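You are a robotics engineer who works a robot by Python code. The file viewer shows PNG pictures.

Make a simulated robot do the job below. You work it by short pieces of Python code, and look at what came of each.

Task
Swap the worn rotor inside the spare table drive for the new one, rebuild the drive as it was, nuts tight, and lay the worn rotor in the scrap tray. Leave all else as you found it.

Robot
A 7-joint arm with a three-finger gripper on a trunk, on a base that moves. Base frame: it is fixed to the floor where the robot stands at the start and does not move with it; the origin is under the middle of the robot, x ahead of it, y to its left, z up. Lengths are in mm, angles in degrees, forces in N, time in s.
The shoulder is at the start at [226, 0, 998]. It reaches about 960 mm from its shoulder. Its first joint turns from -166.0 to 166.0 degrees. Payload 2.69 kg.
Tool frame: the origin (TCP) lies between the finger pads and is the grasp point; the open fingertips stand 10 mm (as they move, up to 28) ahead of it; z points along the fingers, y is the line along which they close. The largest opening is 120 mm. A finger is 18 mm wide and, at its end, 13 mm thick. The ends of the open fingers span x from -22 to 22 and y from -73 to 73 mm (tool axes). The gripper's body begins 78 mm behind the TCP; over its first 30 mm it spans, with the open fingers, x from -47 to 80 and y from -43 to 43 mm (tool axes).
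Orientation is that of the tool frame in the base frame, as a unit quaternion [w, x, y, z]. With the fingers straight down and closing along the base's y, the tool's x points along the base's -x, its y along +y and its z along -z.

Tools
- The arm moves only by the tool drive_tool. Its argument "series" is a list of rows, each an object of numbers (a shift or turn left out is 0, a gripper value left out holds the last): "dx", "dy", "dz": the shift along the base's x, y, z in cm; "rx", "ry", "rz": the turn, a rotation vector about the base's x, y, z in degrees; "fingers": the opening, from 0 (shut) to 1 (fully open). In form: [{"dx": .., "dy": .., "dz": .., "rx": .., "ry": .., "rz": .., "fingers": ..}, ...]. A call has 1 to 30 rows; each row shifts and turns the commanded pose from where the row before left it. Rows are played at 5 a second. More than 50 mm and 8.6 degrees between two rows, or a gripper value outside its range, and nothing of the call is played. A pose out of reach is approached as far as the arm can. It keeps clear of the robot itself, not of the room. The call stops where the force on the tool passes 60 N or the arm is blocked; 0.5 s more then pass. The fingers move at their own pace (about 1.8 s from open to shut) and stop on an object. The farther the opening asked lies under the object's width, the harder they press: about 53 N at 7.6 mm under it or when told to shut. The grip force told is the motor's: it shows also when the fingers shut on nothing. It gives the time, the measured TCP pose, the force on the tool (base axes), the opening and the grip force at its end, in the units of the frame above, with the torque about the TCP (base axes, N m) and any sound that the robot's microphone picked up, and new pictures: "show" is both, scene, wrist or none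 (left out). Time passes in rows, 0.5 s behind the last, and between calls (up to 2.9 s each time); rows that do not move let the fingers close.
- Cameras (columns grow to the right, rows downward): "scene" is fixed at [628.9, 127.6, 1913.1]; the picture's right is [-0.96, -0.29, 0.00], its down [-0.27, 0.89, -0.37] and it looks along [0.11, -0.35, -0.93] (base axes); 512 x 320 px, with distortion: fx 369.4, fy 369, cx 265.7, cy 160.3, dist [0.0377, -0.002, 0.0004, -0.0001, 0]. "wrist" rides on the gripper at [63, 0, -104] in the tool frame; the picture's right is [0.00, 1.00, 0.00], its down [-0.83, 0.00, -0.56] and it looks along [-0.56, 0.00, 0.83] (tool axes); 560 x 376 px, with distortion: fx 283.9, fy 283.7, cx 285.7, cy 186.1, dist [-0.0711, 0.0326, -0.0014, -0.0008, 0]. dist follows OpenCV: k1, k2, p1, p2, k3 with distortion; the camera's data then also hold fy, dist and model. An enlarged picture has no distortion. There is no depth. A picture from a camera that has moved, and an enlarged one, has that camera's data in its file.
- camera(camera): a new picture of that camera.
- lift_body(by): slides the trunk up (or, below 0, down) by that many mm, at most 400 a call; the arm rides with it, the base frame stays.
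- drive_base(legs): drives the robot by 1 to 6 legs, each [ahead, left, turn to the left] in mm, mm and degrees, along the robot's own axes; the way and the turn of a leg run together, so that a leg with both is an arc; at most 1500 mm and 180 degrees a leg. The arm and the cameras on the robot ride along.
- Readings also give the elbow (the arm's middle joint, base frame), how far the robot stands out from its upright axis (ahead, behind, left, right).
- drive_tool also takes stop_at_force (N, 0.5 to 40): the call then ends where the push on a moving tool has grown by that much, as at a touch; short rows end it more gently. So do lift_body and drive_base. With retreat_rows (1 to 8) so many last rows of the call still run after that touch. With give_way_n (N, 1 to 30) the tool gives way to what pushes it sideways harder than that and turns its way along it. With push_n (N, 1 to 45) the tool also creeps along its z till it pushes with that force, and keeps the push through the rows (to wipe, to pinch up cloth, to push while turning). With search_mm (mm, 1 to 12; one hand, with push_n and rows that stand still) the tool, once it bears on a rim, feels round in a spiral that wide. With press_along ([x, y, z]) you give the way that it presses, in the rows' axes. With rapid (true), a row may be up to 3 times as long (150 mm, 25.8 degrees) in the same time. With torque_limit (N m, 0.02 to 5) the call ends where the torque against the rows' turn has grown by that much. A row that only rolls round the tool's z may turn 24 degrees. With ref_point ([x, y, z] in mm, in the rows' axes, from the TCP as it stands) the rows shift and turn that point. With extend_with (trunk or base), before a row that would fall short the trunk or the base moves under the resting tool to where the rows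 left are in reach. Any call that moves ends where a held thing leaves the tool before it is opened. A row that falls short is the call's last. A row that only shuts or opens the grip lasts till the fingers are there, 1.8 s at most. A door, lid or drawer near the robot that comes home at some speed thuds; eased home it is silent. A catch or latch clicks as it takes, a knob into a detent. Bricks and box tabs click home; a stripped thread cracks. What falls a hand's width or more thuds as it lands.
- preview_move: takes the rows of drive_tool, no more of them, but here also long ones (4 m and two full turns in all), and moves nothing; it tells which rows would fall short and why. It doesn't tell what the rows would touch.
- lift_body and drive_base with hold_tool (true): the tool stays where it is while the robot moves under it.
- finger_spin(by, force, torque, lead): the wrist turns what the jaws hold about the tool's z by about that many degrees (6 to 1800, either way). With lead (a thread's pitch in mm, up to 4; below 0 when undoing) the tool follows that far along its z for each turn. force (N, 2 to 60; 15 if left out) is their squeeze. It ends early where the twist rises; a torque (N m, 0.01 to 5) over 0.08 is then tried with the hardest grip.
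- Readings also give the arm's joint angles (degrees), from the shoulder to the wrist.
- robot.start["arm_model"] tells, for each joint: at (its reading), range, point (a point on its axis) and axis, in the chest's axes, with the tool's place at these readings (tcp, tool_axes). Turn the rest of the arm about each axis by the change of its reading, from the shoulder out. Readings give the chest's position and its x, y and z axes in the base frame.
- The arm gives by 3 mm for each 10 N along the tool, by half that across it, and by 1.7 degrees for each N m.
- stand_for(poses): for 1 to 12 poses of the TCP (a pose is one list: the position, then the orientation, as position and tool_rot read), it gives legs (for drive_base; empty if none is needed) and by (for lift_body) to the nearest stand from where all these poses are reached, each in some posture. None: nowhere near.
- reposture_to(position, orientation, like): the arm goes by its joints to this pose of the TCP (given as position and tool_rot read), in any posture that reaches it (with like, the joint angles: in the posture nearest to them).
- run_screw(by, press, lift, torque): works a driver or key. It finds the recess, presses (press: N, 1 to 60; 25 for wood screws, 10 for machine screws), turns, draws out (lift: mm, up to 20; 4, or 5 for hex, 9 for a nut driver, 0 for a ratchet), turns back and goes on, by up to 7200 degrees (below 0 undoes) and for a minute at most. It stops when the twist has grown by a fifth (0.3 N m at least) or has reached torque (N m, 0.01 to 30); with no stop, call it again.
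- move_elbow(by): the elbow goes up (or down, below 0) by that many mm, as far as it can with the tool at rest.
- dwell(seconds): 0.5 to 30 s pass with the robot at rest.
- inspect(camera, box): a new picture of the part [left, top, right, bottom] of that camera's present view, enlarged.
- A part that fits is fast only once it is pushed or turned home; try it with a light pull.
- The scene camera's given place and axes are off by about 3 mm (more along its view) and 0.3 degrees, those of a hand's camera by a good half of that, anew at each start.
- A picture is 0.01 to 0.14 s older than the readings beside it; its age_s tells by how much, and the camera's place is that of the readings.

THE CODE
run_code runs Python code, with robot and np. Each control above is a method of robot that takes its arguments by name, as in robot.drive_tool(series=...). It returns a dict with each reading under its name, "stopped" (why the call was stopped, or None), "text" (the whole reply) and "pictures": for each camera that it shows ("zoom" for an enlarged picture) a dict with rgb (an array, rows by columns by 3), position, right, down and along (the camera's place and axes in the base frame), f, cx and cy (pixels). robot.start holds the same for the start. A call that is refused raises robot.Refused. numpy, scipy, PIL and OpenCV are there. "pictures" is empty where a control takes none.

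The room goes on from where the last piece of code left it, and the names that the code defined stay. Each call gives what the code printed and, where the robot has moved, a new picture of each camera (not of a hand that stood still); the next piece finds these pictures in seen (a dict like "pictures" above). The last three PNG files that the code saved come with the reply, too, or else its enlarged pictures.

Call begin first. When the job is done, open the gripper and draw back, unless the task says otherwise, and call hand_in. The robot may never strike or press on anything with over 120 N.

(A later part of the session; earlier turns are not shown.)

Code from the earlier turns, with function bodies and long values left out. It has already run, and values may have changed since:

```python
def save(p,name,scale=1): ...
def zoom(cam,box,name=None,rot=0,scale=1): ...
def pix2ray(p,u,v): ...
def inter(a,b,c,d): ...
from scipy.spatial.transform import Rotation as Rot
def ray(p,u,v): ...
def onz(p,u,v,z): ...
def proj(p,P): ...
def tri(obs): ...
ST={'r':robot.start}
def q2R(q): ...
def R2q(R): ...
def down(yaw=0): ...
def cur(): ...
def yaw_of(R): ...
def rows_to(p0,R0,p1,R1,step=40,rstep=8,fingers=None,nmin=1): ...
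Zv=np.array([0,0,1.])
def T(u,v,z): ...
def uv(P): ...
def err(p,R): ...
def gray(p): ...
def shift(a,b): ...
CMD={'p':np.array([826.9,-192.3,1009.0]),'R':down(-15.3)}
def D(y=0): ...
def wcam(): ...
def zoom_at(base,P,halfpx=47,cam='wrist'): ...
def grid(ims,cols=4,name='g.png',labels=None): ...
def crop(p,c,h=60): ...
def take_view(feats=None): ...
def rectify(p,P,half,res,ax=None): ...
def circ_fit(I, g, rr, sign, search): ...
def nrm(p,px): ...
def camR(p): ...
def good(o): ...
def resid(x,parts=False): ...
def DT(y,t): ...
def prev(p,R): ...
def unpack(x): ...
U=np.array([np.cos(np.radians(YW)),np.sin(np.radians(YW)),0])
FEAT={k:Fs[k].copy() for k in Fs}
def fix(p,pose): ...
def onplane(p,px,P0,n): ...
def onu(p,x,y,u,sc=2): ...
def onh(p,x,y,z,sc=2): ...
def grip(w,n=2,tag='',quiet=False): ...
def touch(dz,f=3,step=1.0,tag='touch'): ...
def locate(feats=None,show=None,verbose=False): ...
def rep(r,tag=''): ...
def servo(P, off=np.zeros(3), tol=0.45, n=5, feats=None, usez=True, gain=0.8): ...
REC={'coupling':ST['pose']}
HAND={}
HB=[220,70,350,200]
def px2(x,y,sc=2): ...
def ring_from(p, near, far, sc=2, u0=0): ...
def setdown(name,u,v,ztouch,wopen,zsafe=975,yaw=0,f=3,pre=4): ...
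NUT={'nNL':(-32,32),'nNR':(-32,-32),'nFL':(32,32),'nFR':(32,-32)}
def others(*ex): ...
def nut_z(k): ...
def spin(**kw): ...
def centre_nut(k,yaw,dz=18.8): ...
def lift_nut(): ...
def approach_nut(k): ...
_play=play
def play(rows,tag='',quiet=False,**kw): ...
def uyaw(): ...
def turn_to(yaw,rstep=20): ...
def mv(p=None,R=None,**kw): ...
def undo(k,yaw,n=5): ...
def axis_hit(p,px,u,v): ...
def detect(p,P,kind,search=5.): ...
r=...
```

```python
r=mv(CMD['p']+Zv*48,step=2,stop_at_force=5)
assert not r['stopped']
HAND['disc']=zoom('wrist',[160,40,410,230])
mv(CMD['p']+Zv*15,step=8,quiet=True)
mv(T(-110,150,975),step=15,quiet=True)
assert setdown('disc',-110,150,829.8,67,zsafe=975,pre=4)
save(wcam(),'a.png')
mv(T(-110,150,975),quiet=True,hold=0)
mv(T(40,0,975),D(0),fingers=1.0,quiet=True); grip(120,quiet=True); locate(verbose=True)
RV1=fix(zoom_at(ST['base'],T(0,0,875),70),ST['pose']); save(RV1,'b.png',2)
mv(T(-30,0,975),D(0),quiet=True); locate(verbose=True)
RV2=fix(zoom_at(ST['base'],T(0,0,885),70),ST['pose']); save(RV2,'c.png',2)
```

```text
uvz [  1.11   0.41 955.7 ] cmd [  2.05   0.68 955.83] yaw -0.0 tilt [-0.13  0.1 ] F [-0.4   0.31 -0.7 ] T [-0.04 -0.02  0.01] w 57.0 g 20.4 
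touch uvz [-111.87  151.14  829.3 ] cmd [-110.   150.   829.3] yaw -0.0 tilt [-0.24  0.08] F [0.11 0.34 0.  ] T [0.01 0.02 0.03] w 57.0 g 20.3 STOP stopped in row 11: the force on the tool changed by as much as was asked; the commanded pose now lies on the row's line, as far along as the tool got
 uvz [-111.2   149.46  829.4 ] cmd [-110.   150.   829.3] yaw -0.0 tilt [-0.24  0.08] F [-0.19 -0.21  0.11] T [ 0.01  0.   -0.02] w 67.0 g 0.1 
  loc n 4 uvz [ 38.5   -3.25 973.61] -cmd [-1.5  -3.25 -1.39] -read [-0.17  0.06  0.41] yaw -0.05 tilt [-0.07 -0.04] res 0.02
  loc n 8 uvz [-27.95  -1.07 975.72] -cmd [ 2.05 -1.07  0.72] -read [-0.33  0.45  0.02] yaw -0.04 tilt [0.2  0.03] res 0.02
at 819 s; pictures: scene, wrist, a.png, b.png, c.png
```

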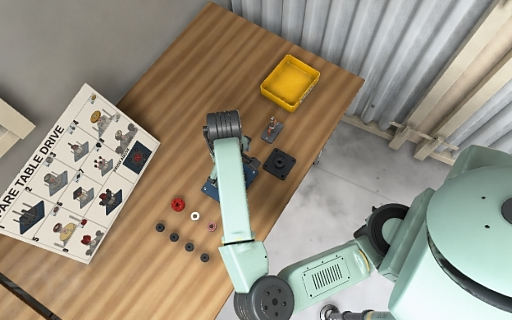

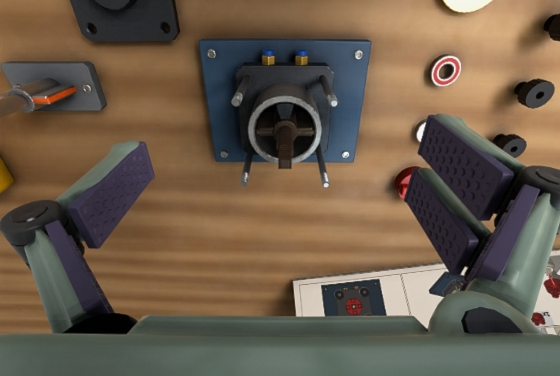

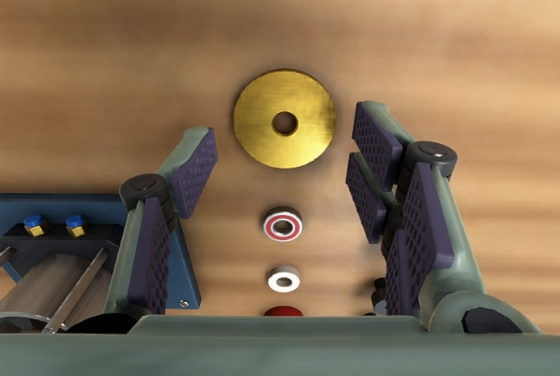

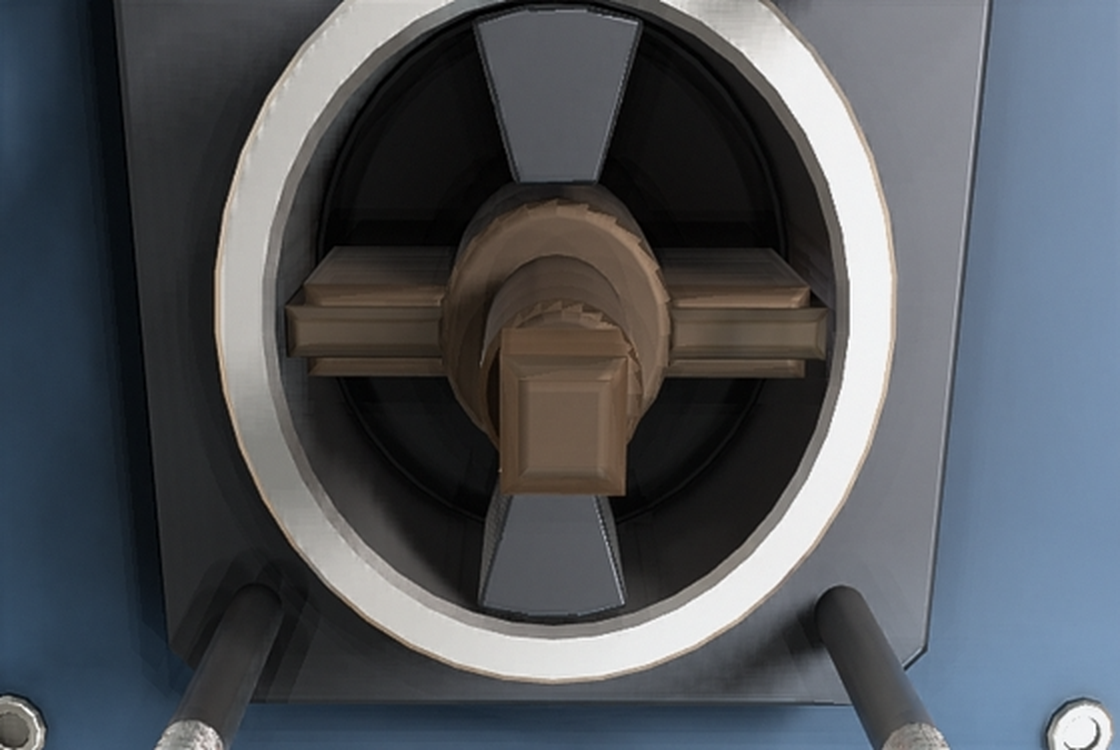

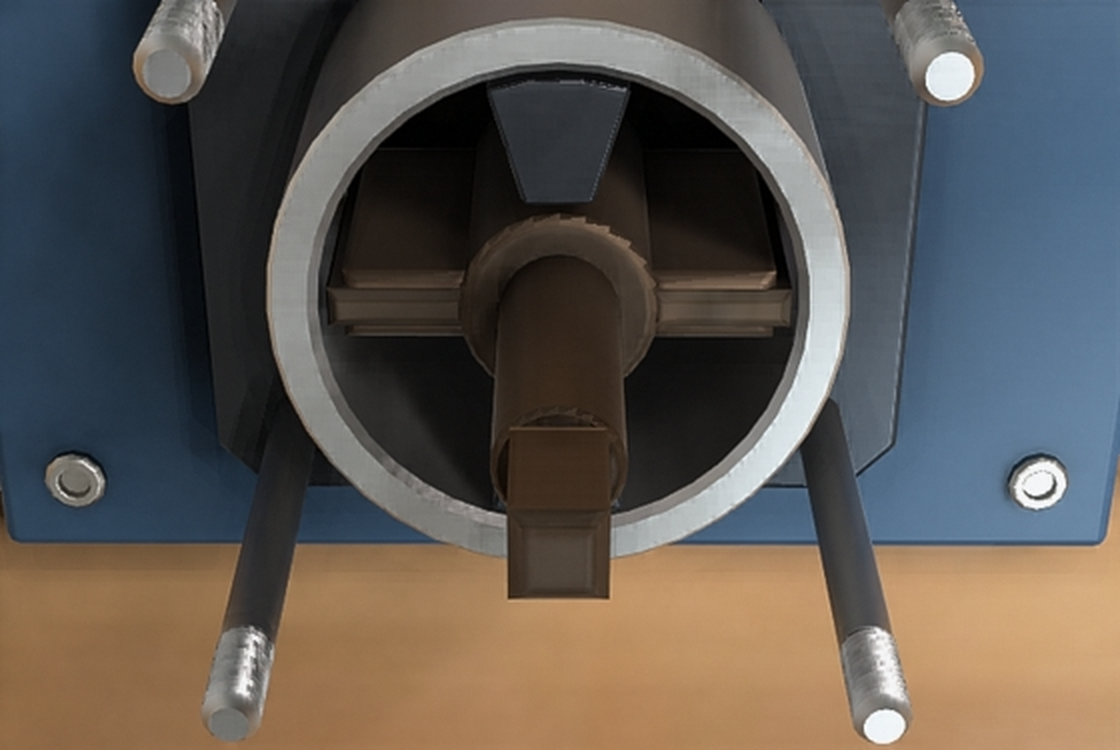

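```python
print('barrel',ring_from(RV2,(560,18),(560,560)),'vane',onh(RV1,287,330,868.5),onh(RV1,826,333,868.5),'stop',onh(RV1,555,183,868),'hub',onh(RV1,442,330,869),onh(RV1,670,330,869))
mv(T(0,0,965),D(0),fingers=26/120,quiet=True); grip(26,quiet=True)
mv(T(0,-0.7,920),step=6,quiet=True,stop_at_force=4)
servo(T(0,-0.7,920),tol=0.6,n=3)
r=mv(CMD['p']-Zv*(ST['pose'][0][2]-910),step=2.5,stop_at_force=3,hold=2)
assert not r['stopped']
grip(16,quiet=True); grip(6,n=3)
locate(verbose=True); REC['rotor']=ST['pose']
HAND['rotor0']=zoom('wrist',[190,50,380,230],'a.png',scale=2)
for dz in (3,6,10):
    r=mv(CMD['p']+Zv*dz,step=1.5,stop_at_force=8,hold=3)
    if r['stopped']: break
locate(verbose=True)
HAND['rotor1']=zoom('wrist',[190,50,380,230],'b.png',scale=2)
```

```text
barrel [869.45  28.72] vane [  0.   -22.96 868.5 ] [  0.04  23.27 868.5 ] stop [-10.94  -0.09 868.  ] hub [ -0.11  -9.66 869.  ] [ -0.19   9.85 869.  ]
  servo n 5 err [-0.72  0.82  0.32] yaw -0.09 tilt [-0.2  -0.02]
  servo n 5 err [-0.13 -0.09 -0.87] yaw -0.08 tilt [-0.13 -0.03]
 uvz [ -2.36  -1.27 909.8 ] cmd [ -0.58  -0.05 909.38] yaw -0.0 tilt [-0.24  0.08] F [ 0.37 -0.35  0.11] T [0.   0.   0.02] w 26.0 g 0.1 
 uvz [ -2.1  -1.1 909.8] cmd [ -0.58  -0.05 909.38] yaw -0.0 tilt [-0.14  0.21] F [0.27 0.07 0.05] T [ 0.04 -0.02  0.01] w 10.3 g 25.7 
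  loc n 5 uvz [ -1.02  -1.19 910.21] -cmd [-0.45 -1.15  0.83] -read [ 1.08 -0.09  0.41] yaw -0.06 tilt [-0.12  0.06] res 0.02
 uvz [ -1.26   0.38 912.1 ] cmd [ -0.58  -0.05 912.38] yaw -0.0 tilt [-0.02  0.11] F [ 2.13  0.38 -2.33] T [ 0.03 -0.12  0.04] w 10.3 g 25.5 
 uvz [ -1.37  -0.38 917.9 ] cmd [ -0.58  -0.05 918.38] yaw -0.0 tilt [-0.13  0.1 ] F [ 0.05 -0.25 -1.86] T [0.01 0.   0.  ] w 10.3 g 25.3 
 uvz [ -0.86  -0.34 927.8 ] cmd [ -0.58  -0.05 928.38] yaw 0.1 tilt [-0.11 -0.02] F [-0.22 -0.08 -1.87] T [ 0.01 -0.02  0.01] w 10.3 g 25.3 
  loc n 5 uvz [ -0.65  -0.52 928.07] -cmd [-0.07 -0.47 -0.31] -read [ 0.21 -0.18  0.27] yaw -0.07 tilt [-0.16  0.  ] res 0.01
at 832 s; pictures: scene, wrist, a.png, b.png
```

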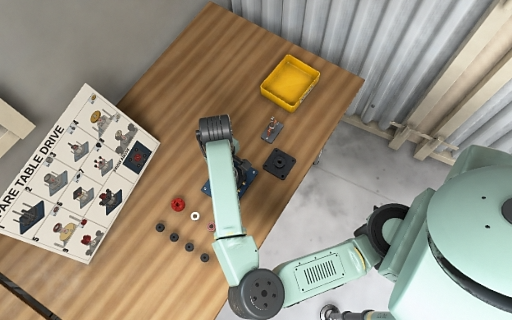

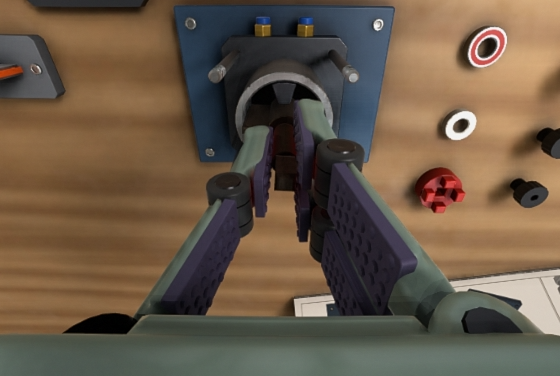

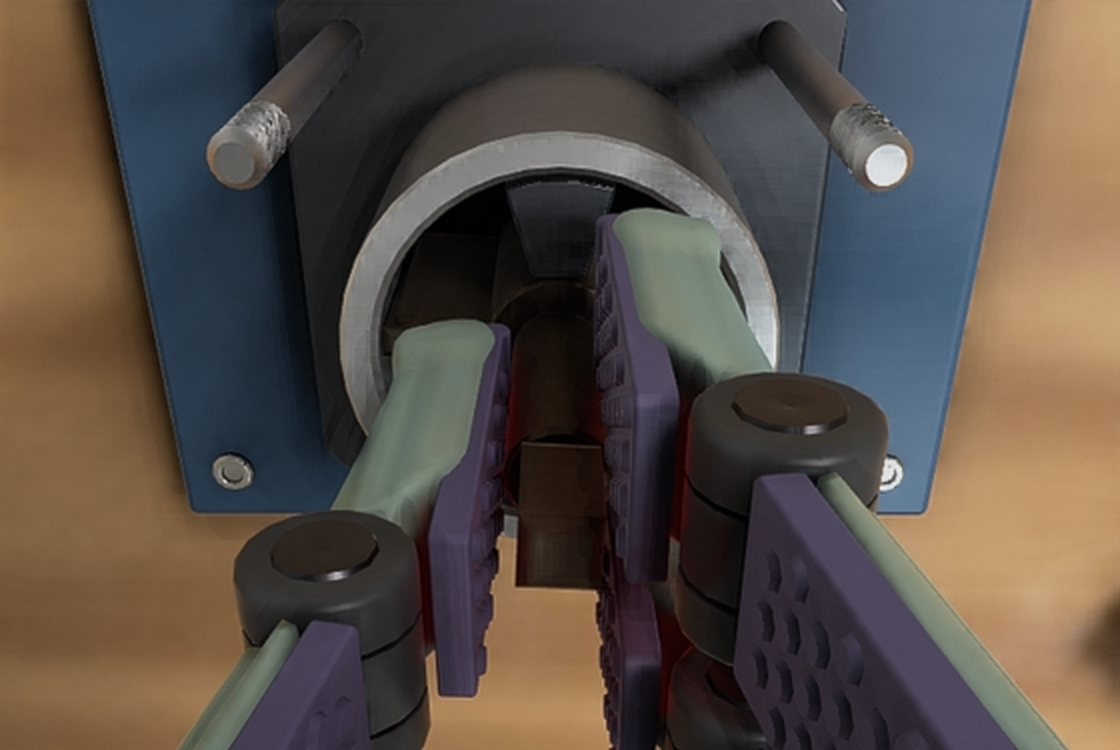

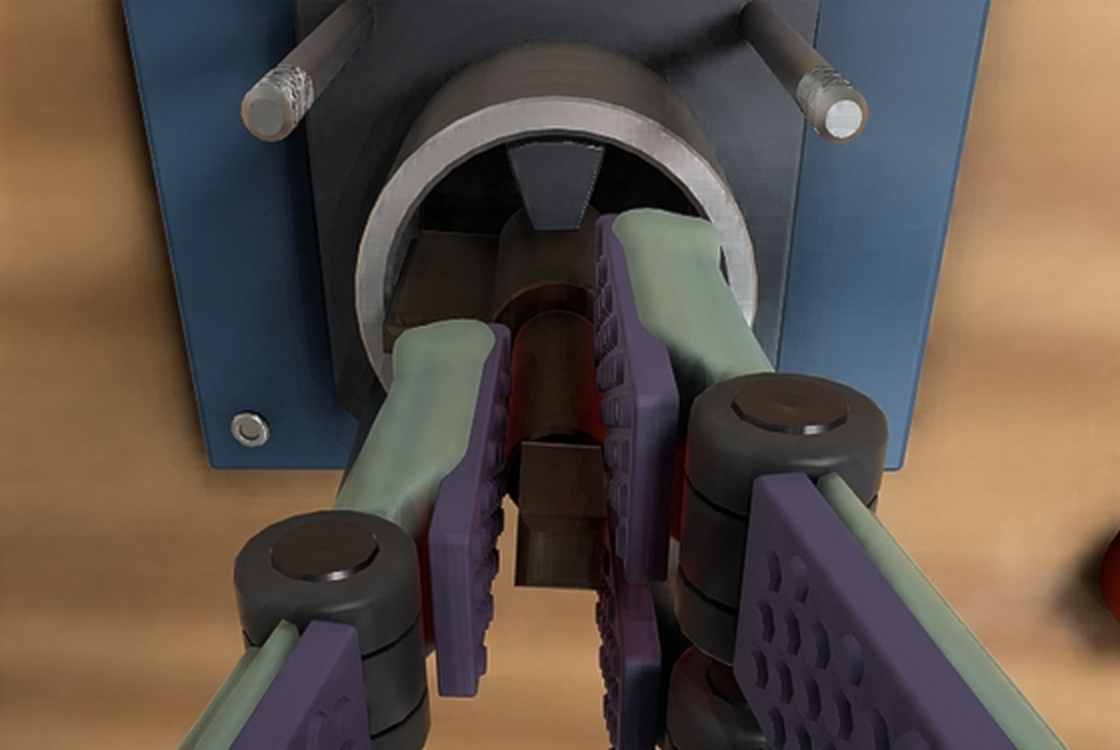

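```python
r=mv(CMD['p']+Zv*45,step=2.5,stop_at_force=6)
assert not r['stopped']
locate(verbose=True)
r=mv(T(0,0,1035),step=8)
HAND['rotor']=zoom('wrist',[190,50,380,230],'a.png',scale=2)
mv(T(110,-120,1035),step=25)
sc=robot.camera(camera='scene')['pictures']['scene']
save(zoom_at(sc,T(110,-120,970),43,'scene'),'b.png',2)
```

```text
uvz [ -1.49  -1.03 971.8 ] cmd [ -0.58  -0.05 973.38] yaw 0.1 tilt [0. 0.] F [-0.4  -0.42 -2.3 ] T [ 0.03 -0.    0.01] w 10.3 g 25.7 
  loc n 6 uvz [ -0.55  -1.16 971.97] -cmd [ 0.03 -1.11 -1.42] -read [ 0.94 -0.12  0.17] yaw -0.07 tilt [-0.13  0.01] res 0.02
 uvz [   0.32   -1.98 1035.7 ] cmd [   0.    0. 1035.] yaw 0.1 tilt [0. 0.] F [ 0.21 -0.77 -2.7 ] T [0.01 0.   0.  ] w 10.3 g 25.6 
 uvz [ 108.94 -118.54 1035.2 ] cmd [ 110. -120. 1035.] yaw 0.1 tilt [-0.13  0.1 ] F [-0.2   1.09 -1.9 ] T [-0.01 -0.02  0.  ] w 5.4 g 4.3
at 840 s; pictures: scene, wrist, a.png, b.png
```

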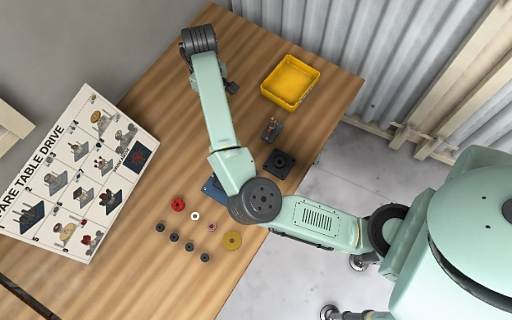

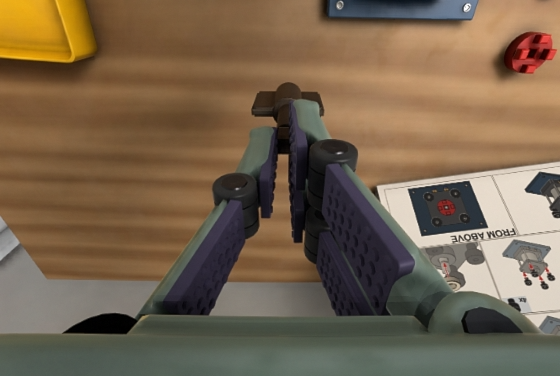

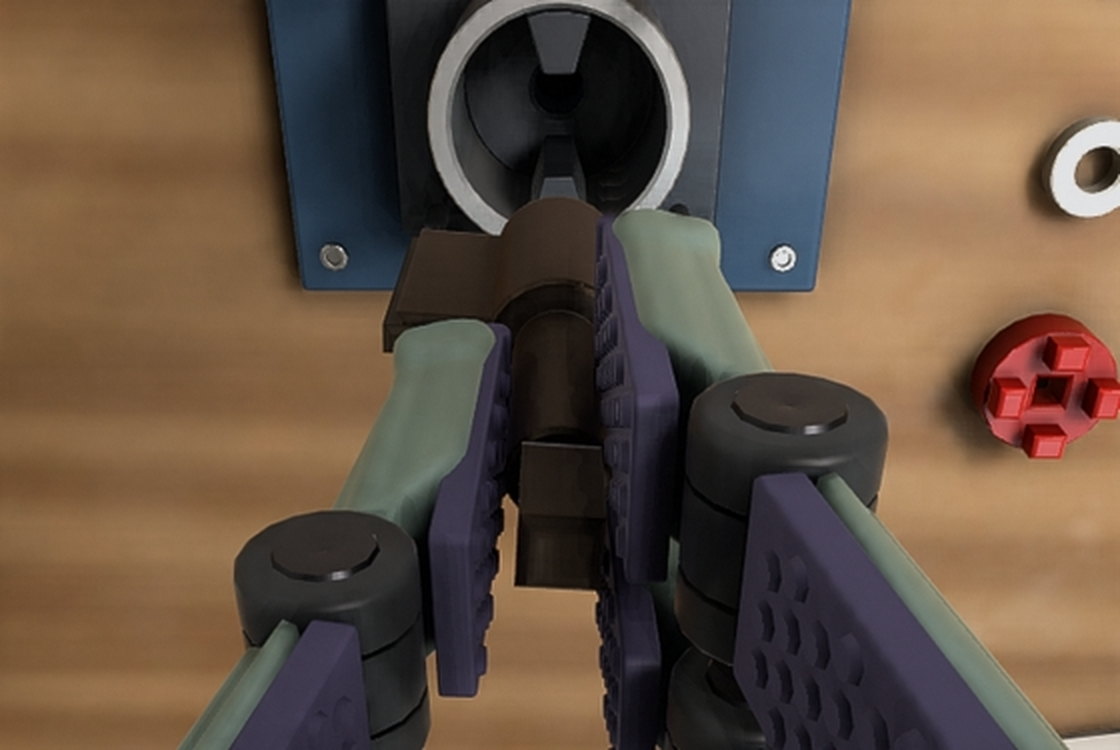

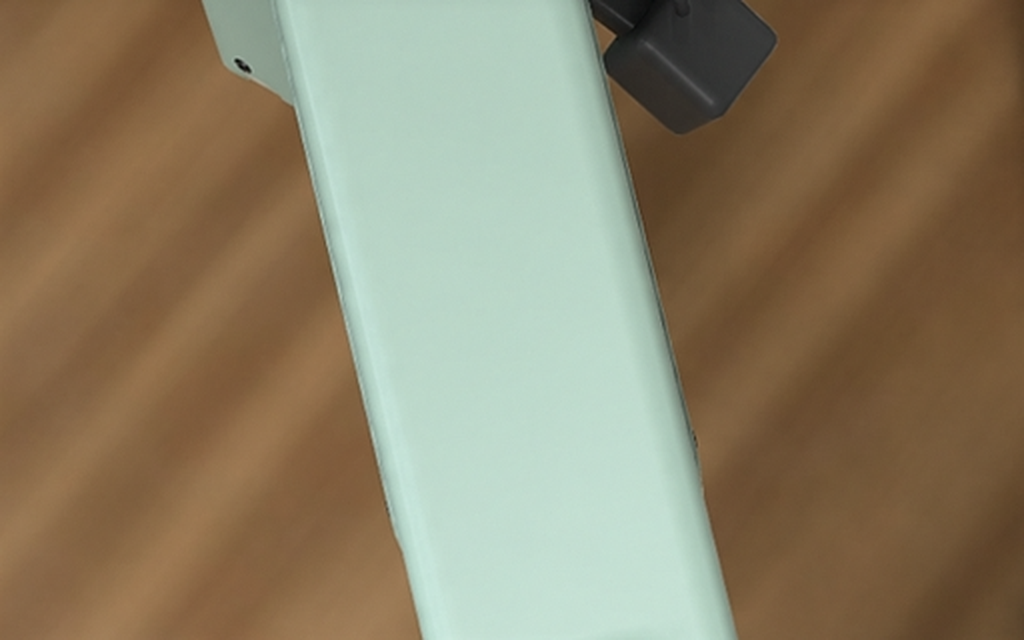

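```python
Zs=zoom('wrist',[240,75,334,150],'a.png',scale=2)
Zs2=zoom('wrist',[240,115,334,190],'b.png',scale=2)
print(ST['r']['text'])
```

```text
time: 840.2
position: [919.1, -336.4, 1035.2]
tool_rot: [-0.001, 0.134, 0.991, 0.001]
contact_force: [0.1, 1.1, -1.9]
wrist_torque: [-0.02, -0.02, 0.0]
grip_width: 5.4
grasp_force: 4.3
joint angles: [-29.5, 117.3, 83.9, 67.9, 66.0, 105.3, 136.9]
elbow: [711.0, -59.5, 1163.5]
joints allow a turn about the tool's z of: [30.0, -310.0]
trunk travel left (down, up): [-572.0, 41.0]
robot x, y, heading: [176.8, -39.4, -15.5]
stands out: [845.0, 306.0, 306.0, 306.0]
chest position: [298.8, -76.2, 995.6]
chest axes: [[0.9637, -0.2669, 0.0], [0.2669, 0.9637, -0.0001], [0.0001, 0.0001, 1.0]]
at 840 s; pictures: a.png, b.png
```

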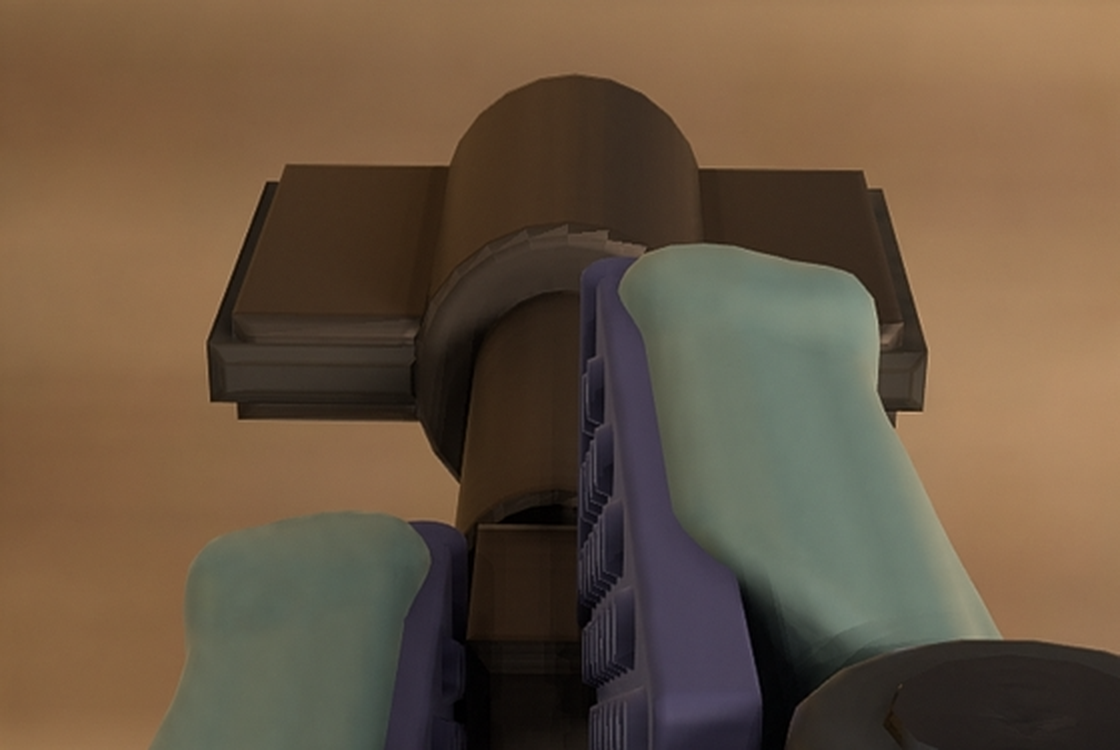

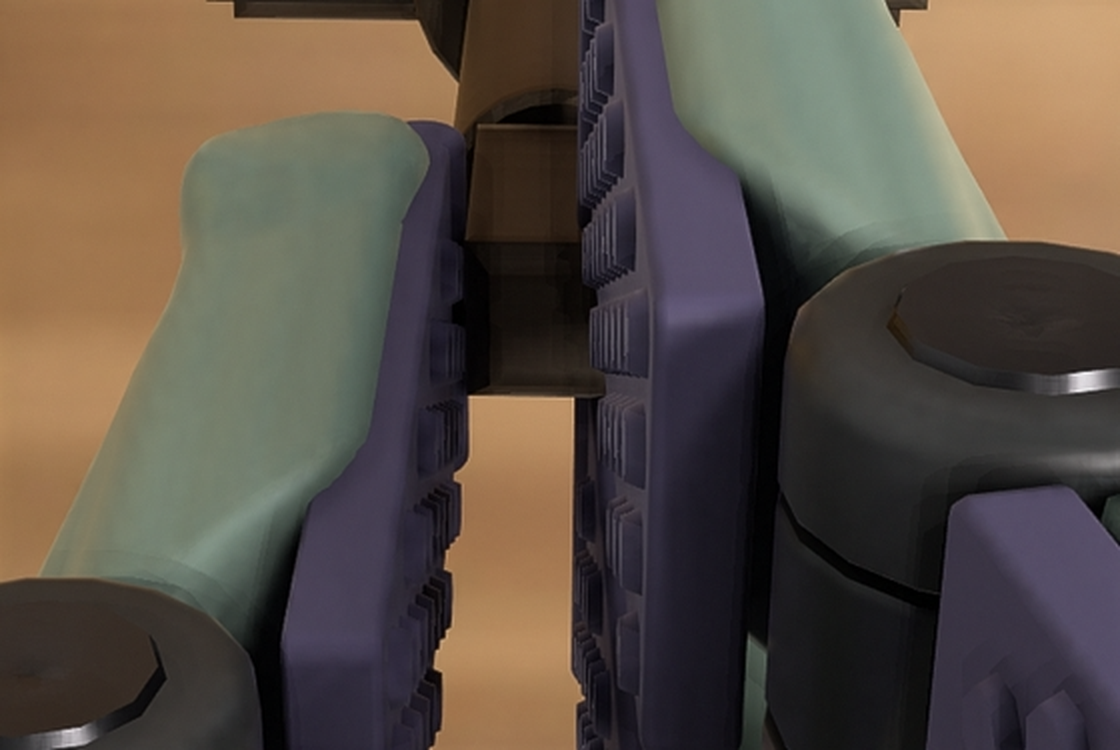

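```python
def tool_pic(p):
    return fix(p,(np.zeros(3),Rot.identity()))
def t_onx(p,x,y,xt,sc=2): return onplane(tool_pic(p),px2(x,y,sc),np.array([xt,0,0.]),np.array([1.,0,0]))
print('square top near/far',t_onx(Zs2,520,242,4.2),t_onx(Zs2,520,396,-4.2),'square base',t_onx(Zs2,520,124,4.2))
print('hub top',t_onx(Zs,570,226,10),'hub bottom',t_onx(Zs,575,74,10))
h=HAND['rotor']; print('before: sq',t_onx(h,560,516,4.2),t_onx(h,560,588,-4.2),t_onx(h,560,444,4.2),'hub',t_onx(h,553,283,10),t_onx(h,553,197,10))
for z in (1005,975,955):
    r=mv(T(110,-120,z),step=2.5,stop_at_force=3)
    if r['stopped'] or r['grasp_force']<2: break
Zs3=zoom('wrist',[240,75,334,150],'a.png',scale=2)
```

```text
square top near/far [ 4.2   0.18 23.46] [-4.2   0.18 23.54] square base [ 4.2   0.09 38.35]
hub top [10.    2.97 72.68] hub bottom [ 10.     3.67 110.68]
before: sq [ 4.2   1.16 -8.38] [-4.2   1.19 -8.27] [4.2  1.16 6.25] hub [10.    0.25 38.47] [10.    0.06 75.6 ]
 uvz [ 110.07 -121.13 1005.6 ] cmd [ 110. -120. 1005.] yaw 0.1 tilt [0. 0.] F [ 0.44 -0.09 -2.9 ] T [0.02 0.01 0.01] w 5.4 g 5.2 
 uvz [ 109.72 -120.61  974.9 ] cmd [ 110. -120.  975.] yaw 0.1 tilt [0. 0.] F [ 0.06 -0.6  -2.  ] T [ 0.02 -0.03  0.02] w 5.4 g 4.5 
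 uvz [ 109.42 -120.28  953.6 ] cmd [ 110. -120.  955.] yaw 0.1 tilt [0. 0.] F [-0.11 -0.34 -2.1 ] T [-0.01  0.03 -0.01] w 5.4 g 4.5
at 848 s; pictures: scene, wrist, a.png
```

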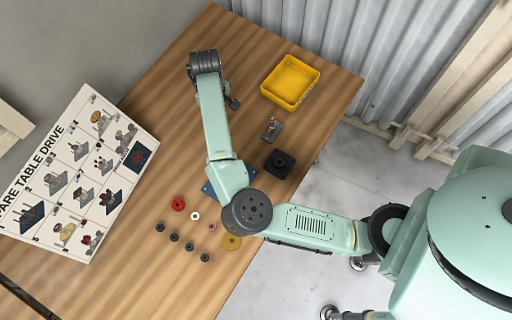

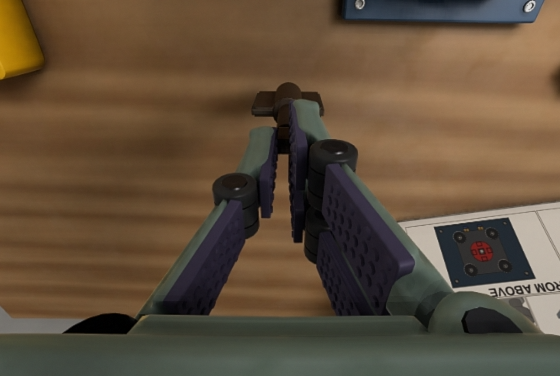

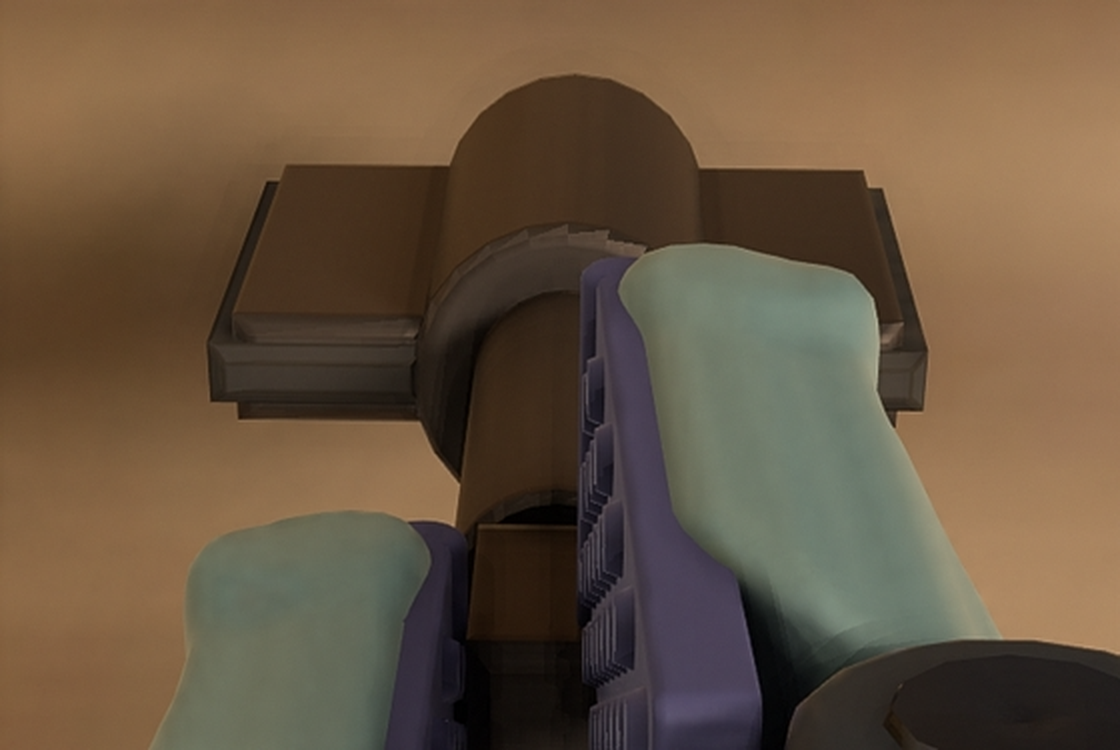

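```python
r=mv(T(110,-120,945),step=2.5,stop_at_force=2)
assert not r['stopped']
r=mv(T(190,-122,945),step=2.7,stop_at_force=3)
assert not r['stopped'] and r['grasp_force']>2
r=touch(24,1.8,0.8)
Zs3=zoom('wrist',[240,75,334,150],'a.png',scale=2)
Zs4=zoom('wrist',[240,115,334,190],'b.png',scale=2)
```

```text
uvz [ 110.41 -120.1   944.6 ] cmd [ 110. -120.  945.] yaw 0.1 tilt [0. 0.] F [ 1.25  0.35 -2.2 ] T [ 0.01 -0.04 -0.01] w 5.4 g 4.9 
 uvz [ 192.68 -121.93  943.9 ] cmd [ 190. -122.  945.] yaw 0.1 tilt [0. 0.] F [-0.14 -0.07 -1.59] T [ 0.01  0.01 -0.03] w 5.4 g 4.9 
touch uvz [ 191.88 -123.19  921.7 ] cmd [ 190.  -122.   921.7] yaw 0.1 tilt [-0.11 -0.02] F [-0.01  0.41 -1.5 ] T [-0.01  0.03 -0.02] w 5.4 g 4.6 STOP stopped in row 30: the force on the tool changed by as much as was asked; the commanded pose now lies on the row's line, as far along as the tool got
at 863 s; pictures: scene, wrist, a.png, b.png
```

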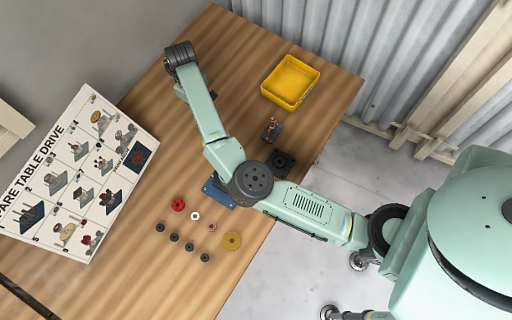

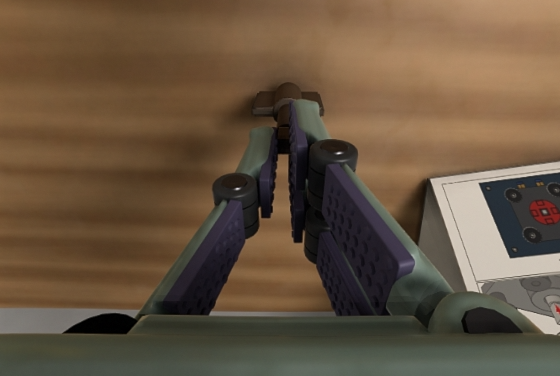

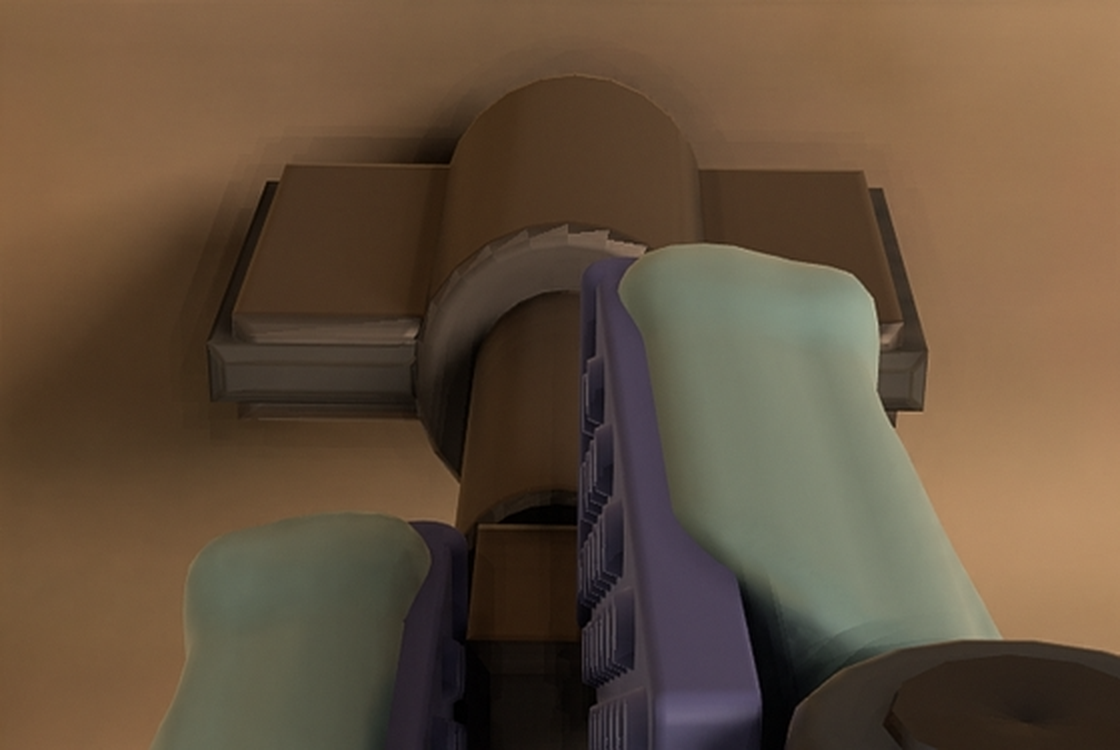

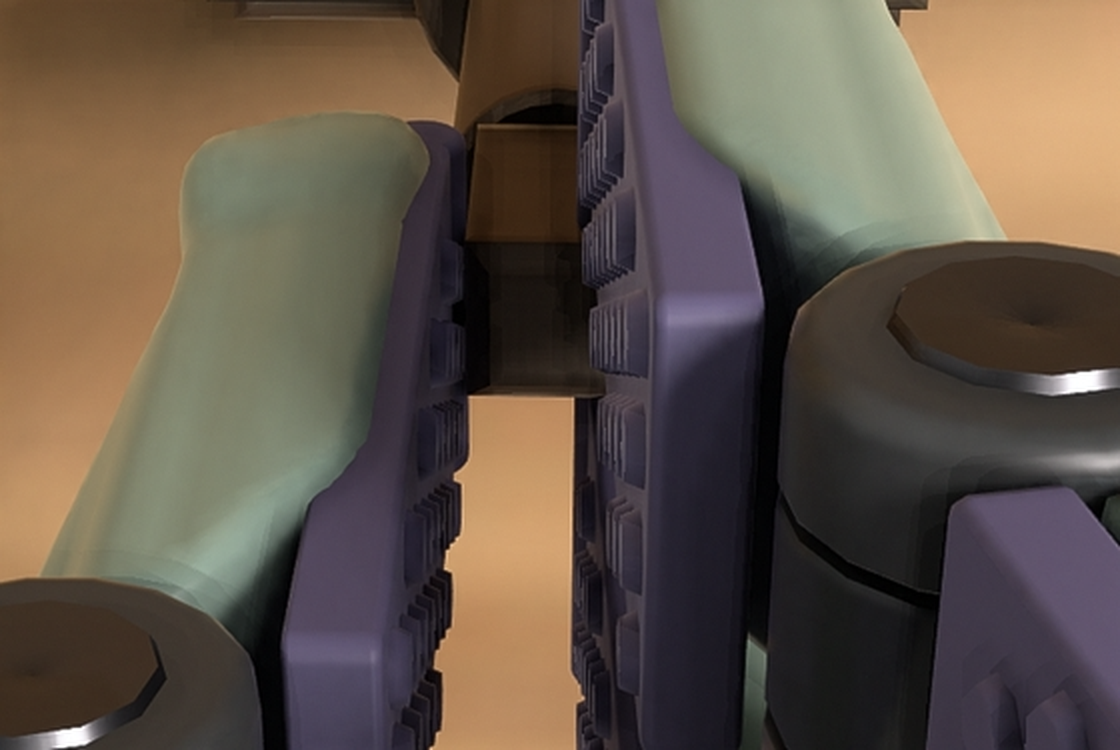

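```python
for i in range(2):
    r=play([{'dz':-0.08}]*5+[{'dx':0}]*2,stop_at_force=12)
    if r['stopped']: break
Zs3=zoom('wrist',[240,75,334,150],'a.png',scale=2)
Zs4=zoom('wrist',[240,115,334,190],'b.png',scale=2)
```

```text
uvz [ 191.5 -123.3  921.6] cmd [ 190.  -122.   917.7] yaw 0.1 tilt [0.11 0.02] F [0.47 0.68 7.28] T [ 0.05 -0.03  0.  ] w 5.4 g 4.4 
 uvz [ 189.54 -122.59  921.1 ] cmd [ 190.  -122.   913.7] yaw 0.2 tilt [ 0.36 -0.07] F [ 0.64  0.68 14.31] T [ 0.02 -0.07 -0.03] w 5.4 g 5.3 
time: 866.2
position: [995.7, -361.8, 921.1]
tool_rot: [0.003, 0.133, 0.991, -0.001]
contact_force: [1.8, 0.2, 14.8]
mean force: [0.8, 0.48, 14.31]
wrist_torque: [0.0, -0.07, -0.03]
grip_width: 5.4
grasp_force: 5.3
joint angles: [-19.9, 107.0, 92.9, 53.8, 74.7, 97.5, 145.5]
elbow: [741.8, -112.6, 1100.0]
joints allow a turn about the tool's z of: [20.0, -320.0]
trunk travel left (down, up): [-572.0, 41.0]
robot x, y, heading: [176.8, -39.5, -15.5]
stands out: [924.0, 306.0, 306.0, 306.0]
chest position: [297.9, -76.4, 993.9]
chest axes: [[0.9637, -0.267, 0.0014], [0.267, 0.9637, -0.0002], [-0.0013, 0.0005, 1.0]]
Traceback (most recent call last):
  File "code53", line 3, in <module>
    r=play([{'dz':-0.08}]*5+[{'dx':0}]*2,stop_at_force=12)
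  File "code36", line 7, in play
    print(r['text']); CMD['p'],CMD['R']=cur(); raise RuntimeError('pose not reached %s %s'%(e,a))
                                               ^^^^^^^^^^^^^^^^^^^^^^^^^^^^^^^^^^^^^^^^^^^^^^^^^^
RuntimeError: pose not reached [ 0.6   0.45 -7.4 ] [ 0.16  0.33 -0.18]
at 866 s; pictures: scene, wrist
```

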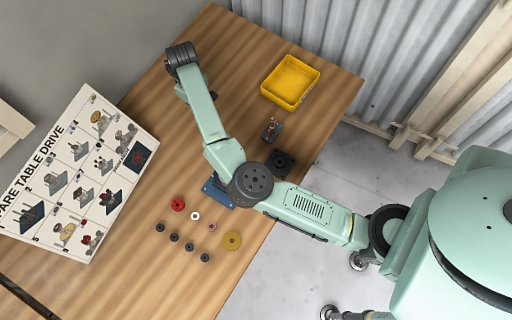

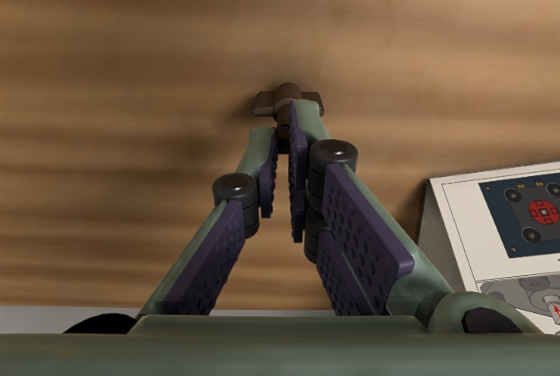

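```python
CMD['p']=T(190,-122,913.7); CMD['R']=D(0)
r=_play([{'dz':0.2}]*4+[{'dx':0}]*2)
piv=CMD['p']+CMD['R'].apply([5.,3.5,121.8])   # pin's near edge
print('pivot',uv(piv))
def tilt_rows(t0,t1,dt=1.5):
    n=int(np.ceil(abs(t1-t0)/dt)); rows=[]; p,R=CMD['p'],CMD['R']
    for t in np.linspace(t0,t1,n+1)[1:]:
        R1=DT(0,t); p1=piv-R1.apply([5.,3.5,121.8]); rows+=rows_to(p,R,p1,R1,step=100,rstep=100); p,R=p1,R1
    return rows
print(robot.preview_move(series=tilt_rows(0,60,3))['text'])
for t in (30,45,58):
    R1=DT(0,t); p1=piv-R1.apply([5.,3.5,121.8]); print(t,'tcp',uv(p1),'cam corner',uv(p1+R1.apply([90,0,-90])),uv(p1+R1.apply([90,0,-135])),'wrist',uv(p1+R1.apply([0,0,-235])))
```

```text
uvz [ 191.9  -121.73  921.3 ] cmd [ 190.  -122.   921.7] yaw -0.0 tilt [-0.23 -0.03] F [-0.32  0.25 -1.81] T [ 0.01 -0.02  0.05] w 5.4 g 5.1 
pivot [ 185.  -118.5  799.9]
every row is in reach
30 tcp [ 128.43 -122.    907.88] cam corner [   5.49 -122.    940.82] [ -17.01 -122.    979.8 ] wrist [  10.93 -122.   1111.4 ]
45 tcp [ 102.41 -122.    889.56] cam corner [ -24.87 -122.    889.56] [ -56.69 -122.    921.38] wrist [ -63.76 -122.   1055.73]
58 tcp [  84.36 -122.    868.68] cam corner [ -39.66 -122.    840.05] [ -77.82 -122.    863.9 ] wrist [-114.93 -122.    993.22]
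at 868 s; pictures: scene, wrist
```

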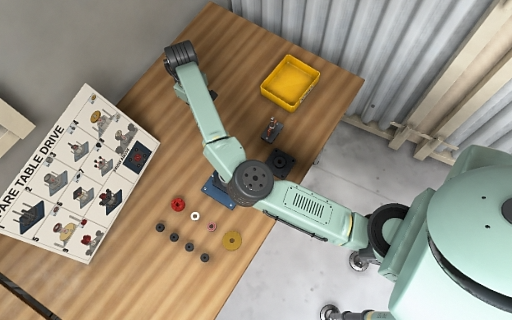

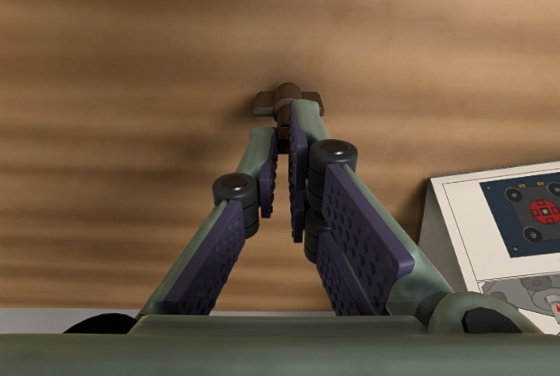

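```python
for t0,t1 in ((0,15),(15,30),(30,45)):
    r=play(tilt_rows(t0,t1,1.0)+[{'dx':0}]*2,stop_at_force=6)
    if r['stopped']: break
Zs3=zoom('wrist',[215,50,365,170],'a.png',scale=2)
sc=robot.camera(camera='scene')['pictures']['scene']
save(zoom_at(sc,T(60,-122,880),85,'scene'),'b.png',2)
```

```text
uvz [ 160.29 -123.01  918.1 ] cmd [ 158.31 -122.    918.84] yaw 0.0 tilt [14.91 -0.03] F [-0.13  0.02 -0.98] T [-0.03  0.04  0.03] w 5.4 g 4.8 
 uvz [ 129.23 -121.75  908.6 ] cmd [ 128.43 -122.    907.88] yaw 0.3 tilt [28.4   0.01] F [ 0.13  0.31 -0.02] T [ 0.07 -0.01  0.03] w 5.4 g 4.6 
 uvz [ 104.47 -122.27  889.7 ] cmd [ 102.41 -122.    889.56] yaw 0.2 tilt [40.15  0.06] F [ 0.41  0.14 -0.11] T [ 0.02 -0.11  0.  ] w 5.4 g 4.3
at 878 s; pictures: scene, wrist, a.png, b.png
```

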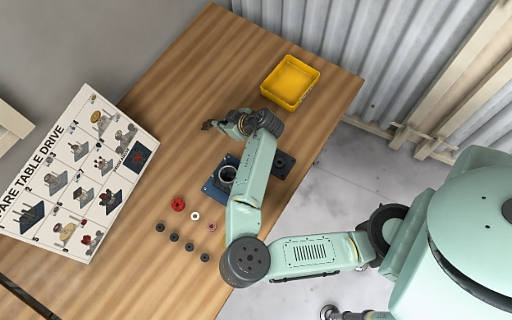

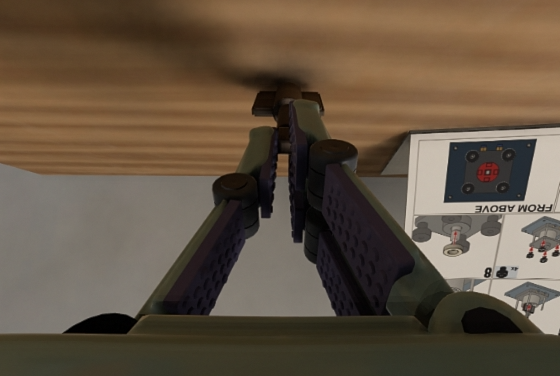

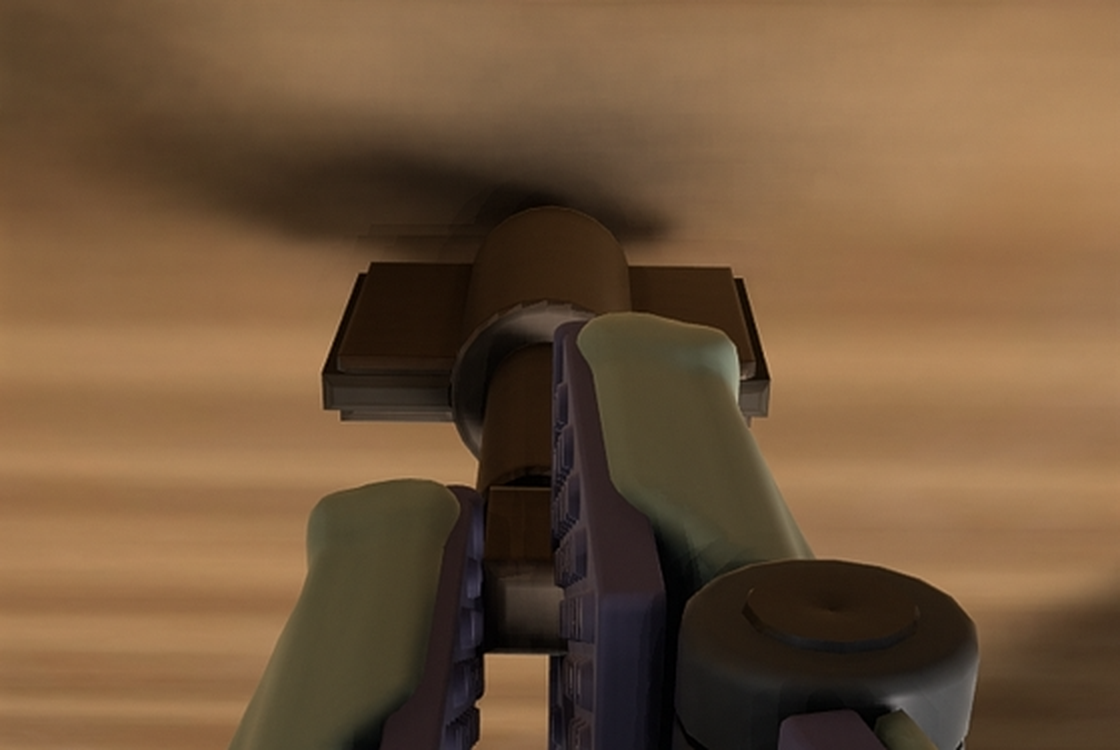

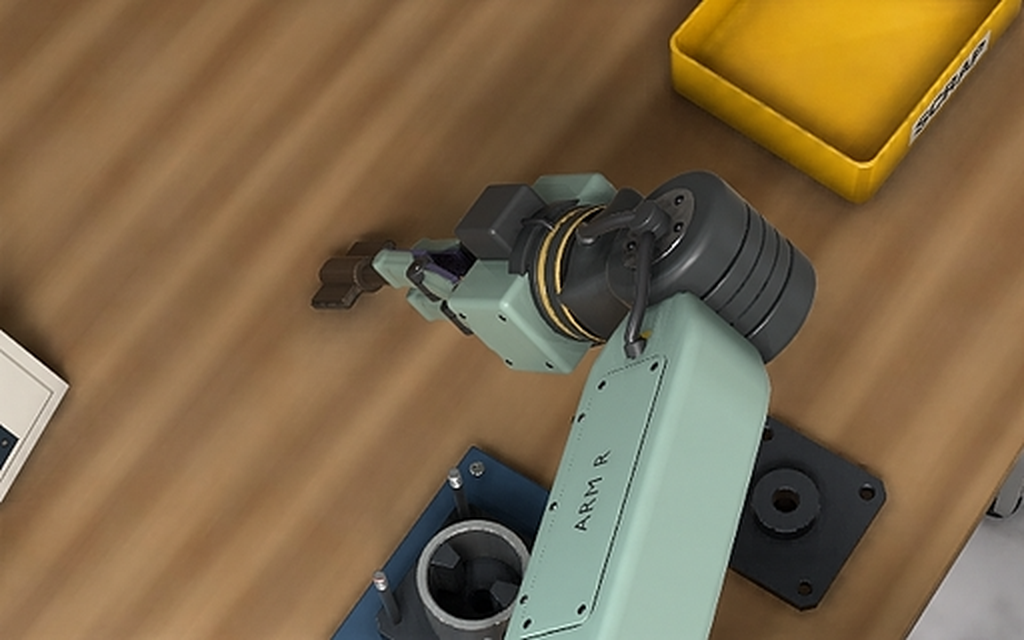

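```python
r=play(tilt_rows(45,56,1.0)+[{'dx':0}]*2,stop_at_force=6)
r=grip(12,n=3)
Zs3=zoom('wrist',[215,50,365,170],'a.png',scale=2)
r=grip(30,n=3)
Zs3=zoom('wrist',[185,30,395,190],'b.png',scale=2)
```

```text
uvz [  90.17 -121.97  874.  ] cmd [  86.82 -122.    872.15] yaw -0.1 tilt [47.25  0.08] F [-0.12  0.3  -0.28] T [ 0.03 -0.08  0.04] w 5.4 g 4.3 
 uvz [  89.91 -122.14  873.5 ] cmd [  86.82 -122.    872.15] yaw 0.6 tilt [47.58 -0.43] F [-0.21  0.16  0.99] T [-0.06 -0.17  0.  ] w 12.2 g 0.0 
 uvz [  89.79 -122.08  873.9 ] cmd [  86.82 -122.    872.15] yaw -0.1 tilt [47.57  0.01] F [ 0.03 -0.33  1.23] T [-0.01 -0.15  0.04] w 29.9 g 0.1
at 884 s; pictures: scene, wrist, a.png, b.png
```

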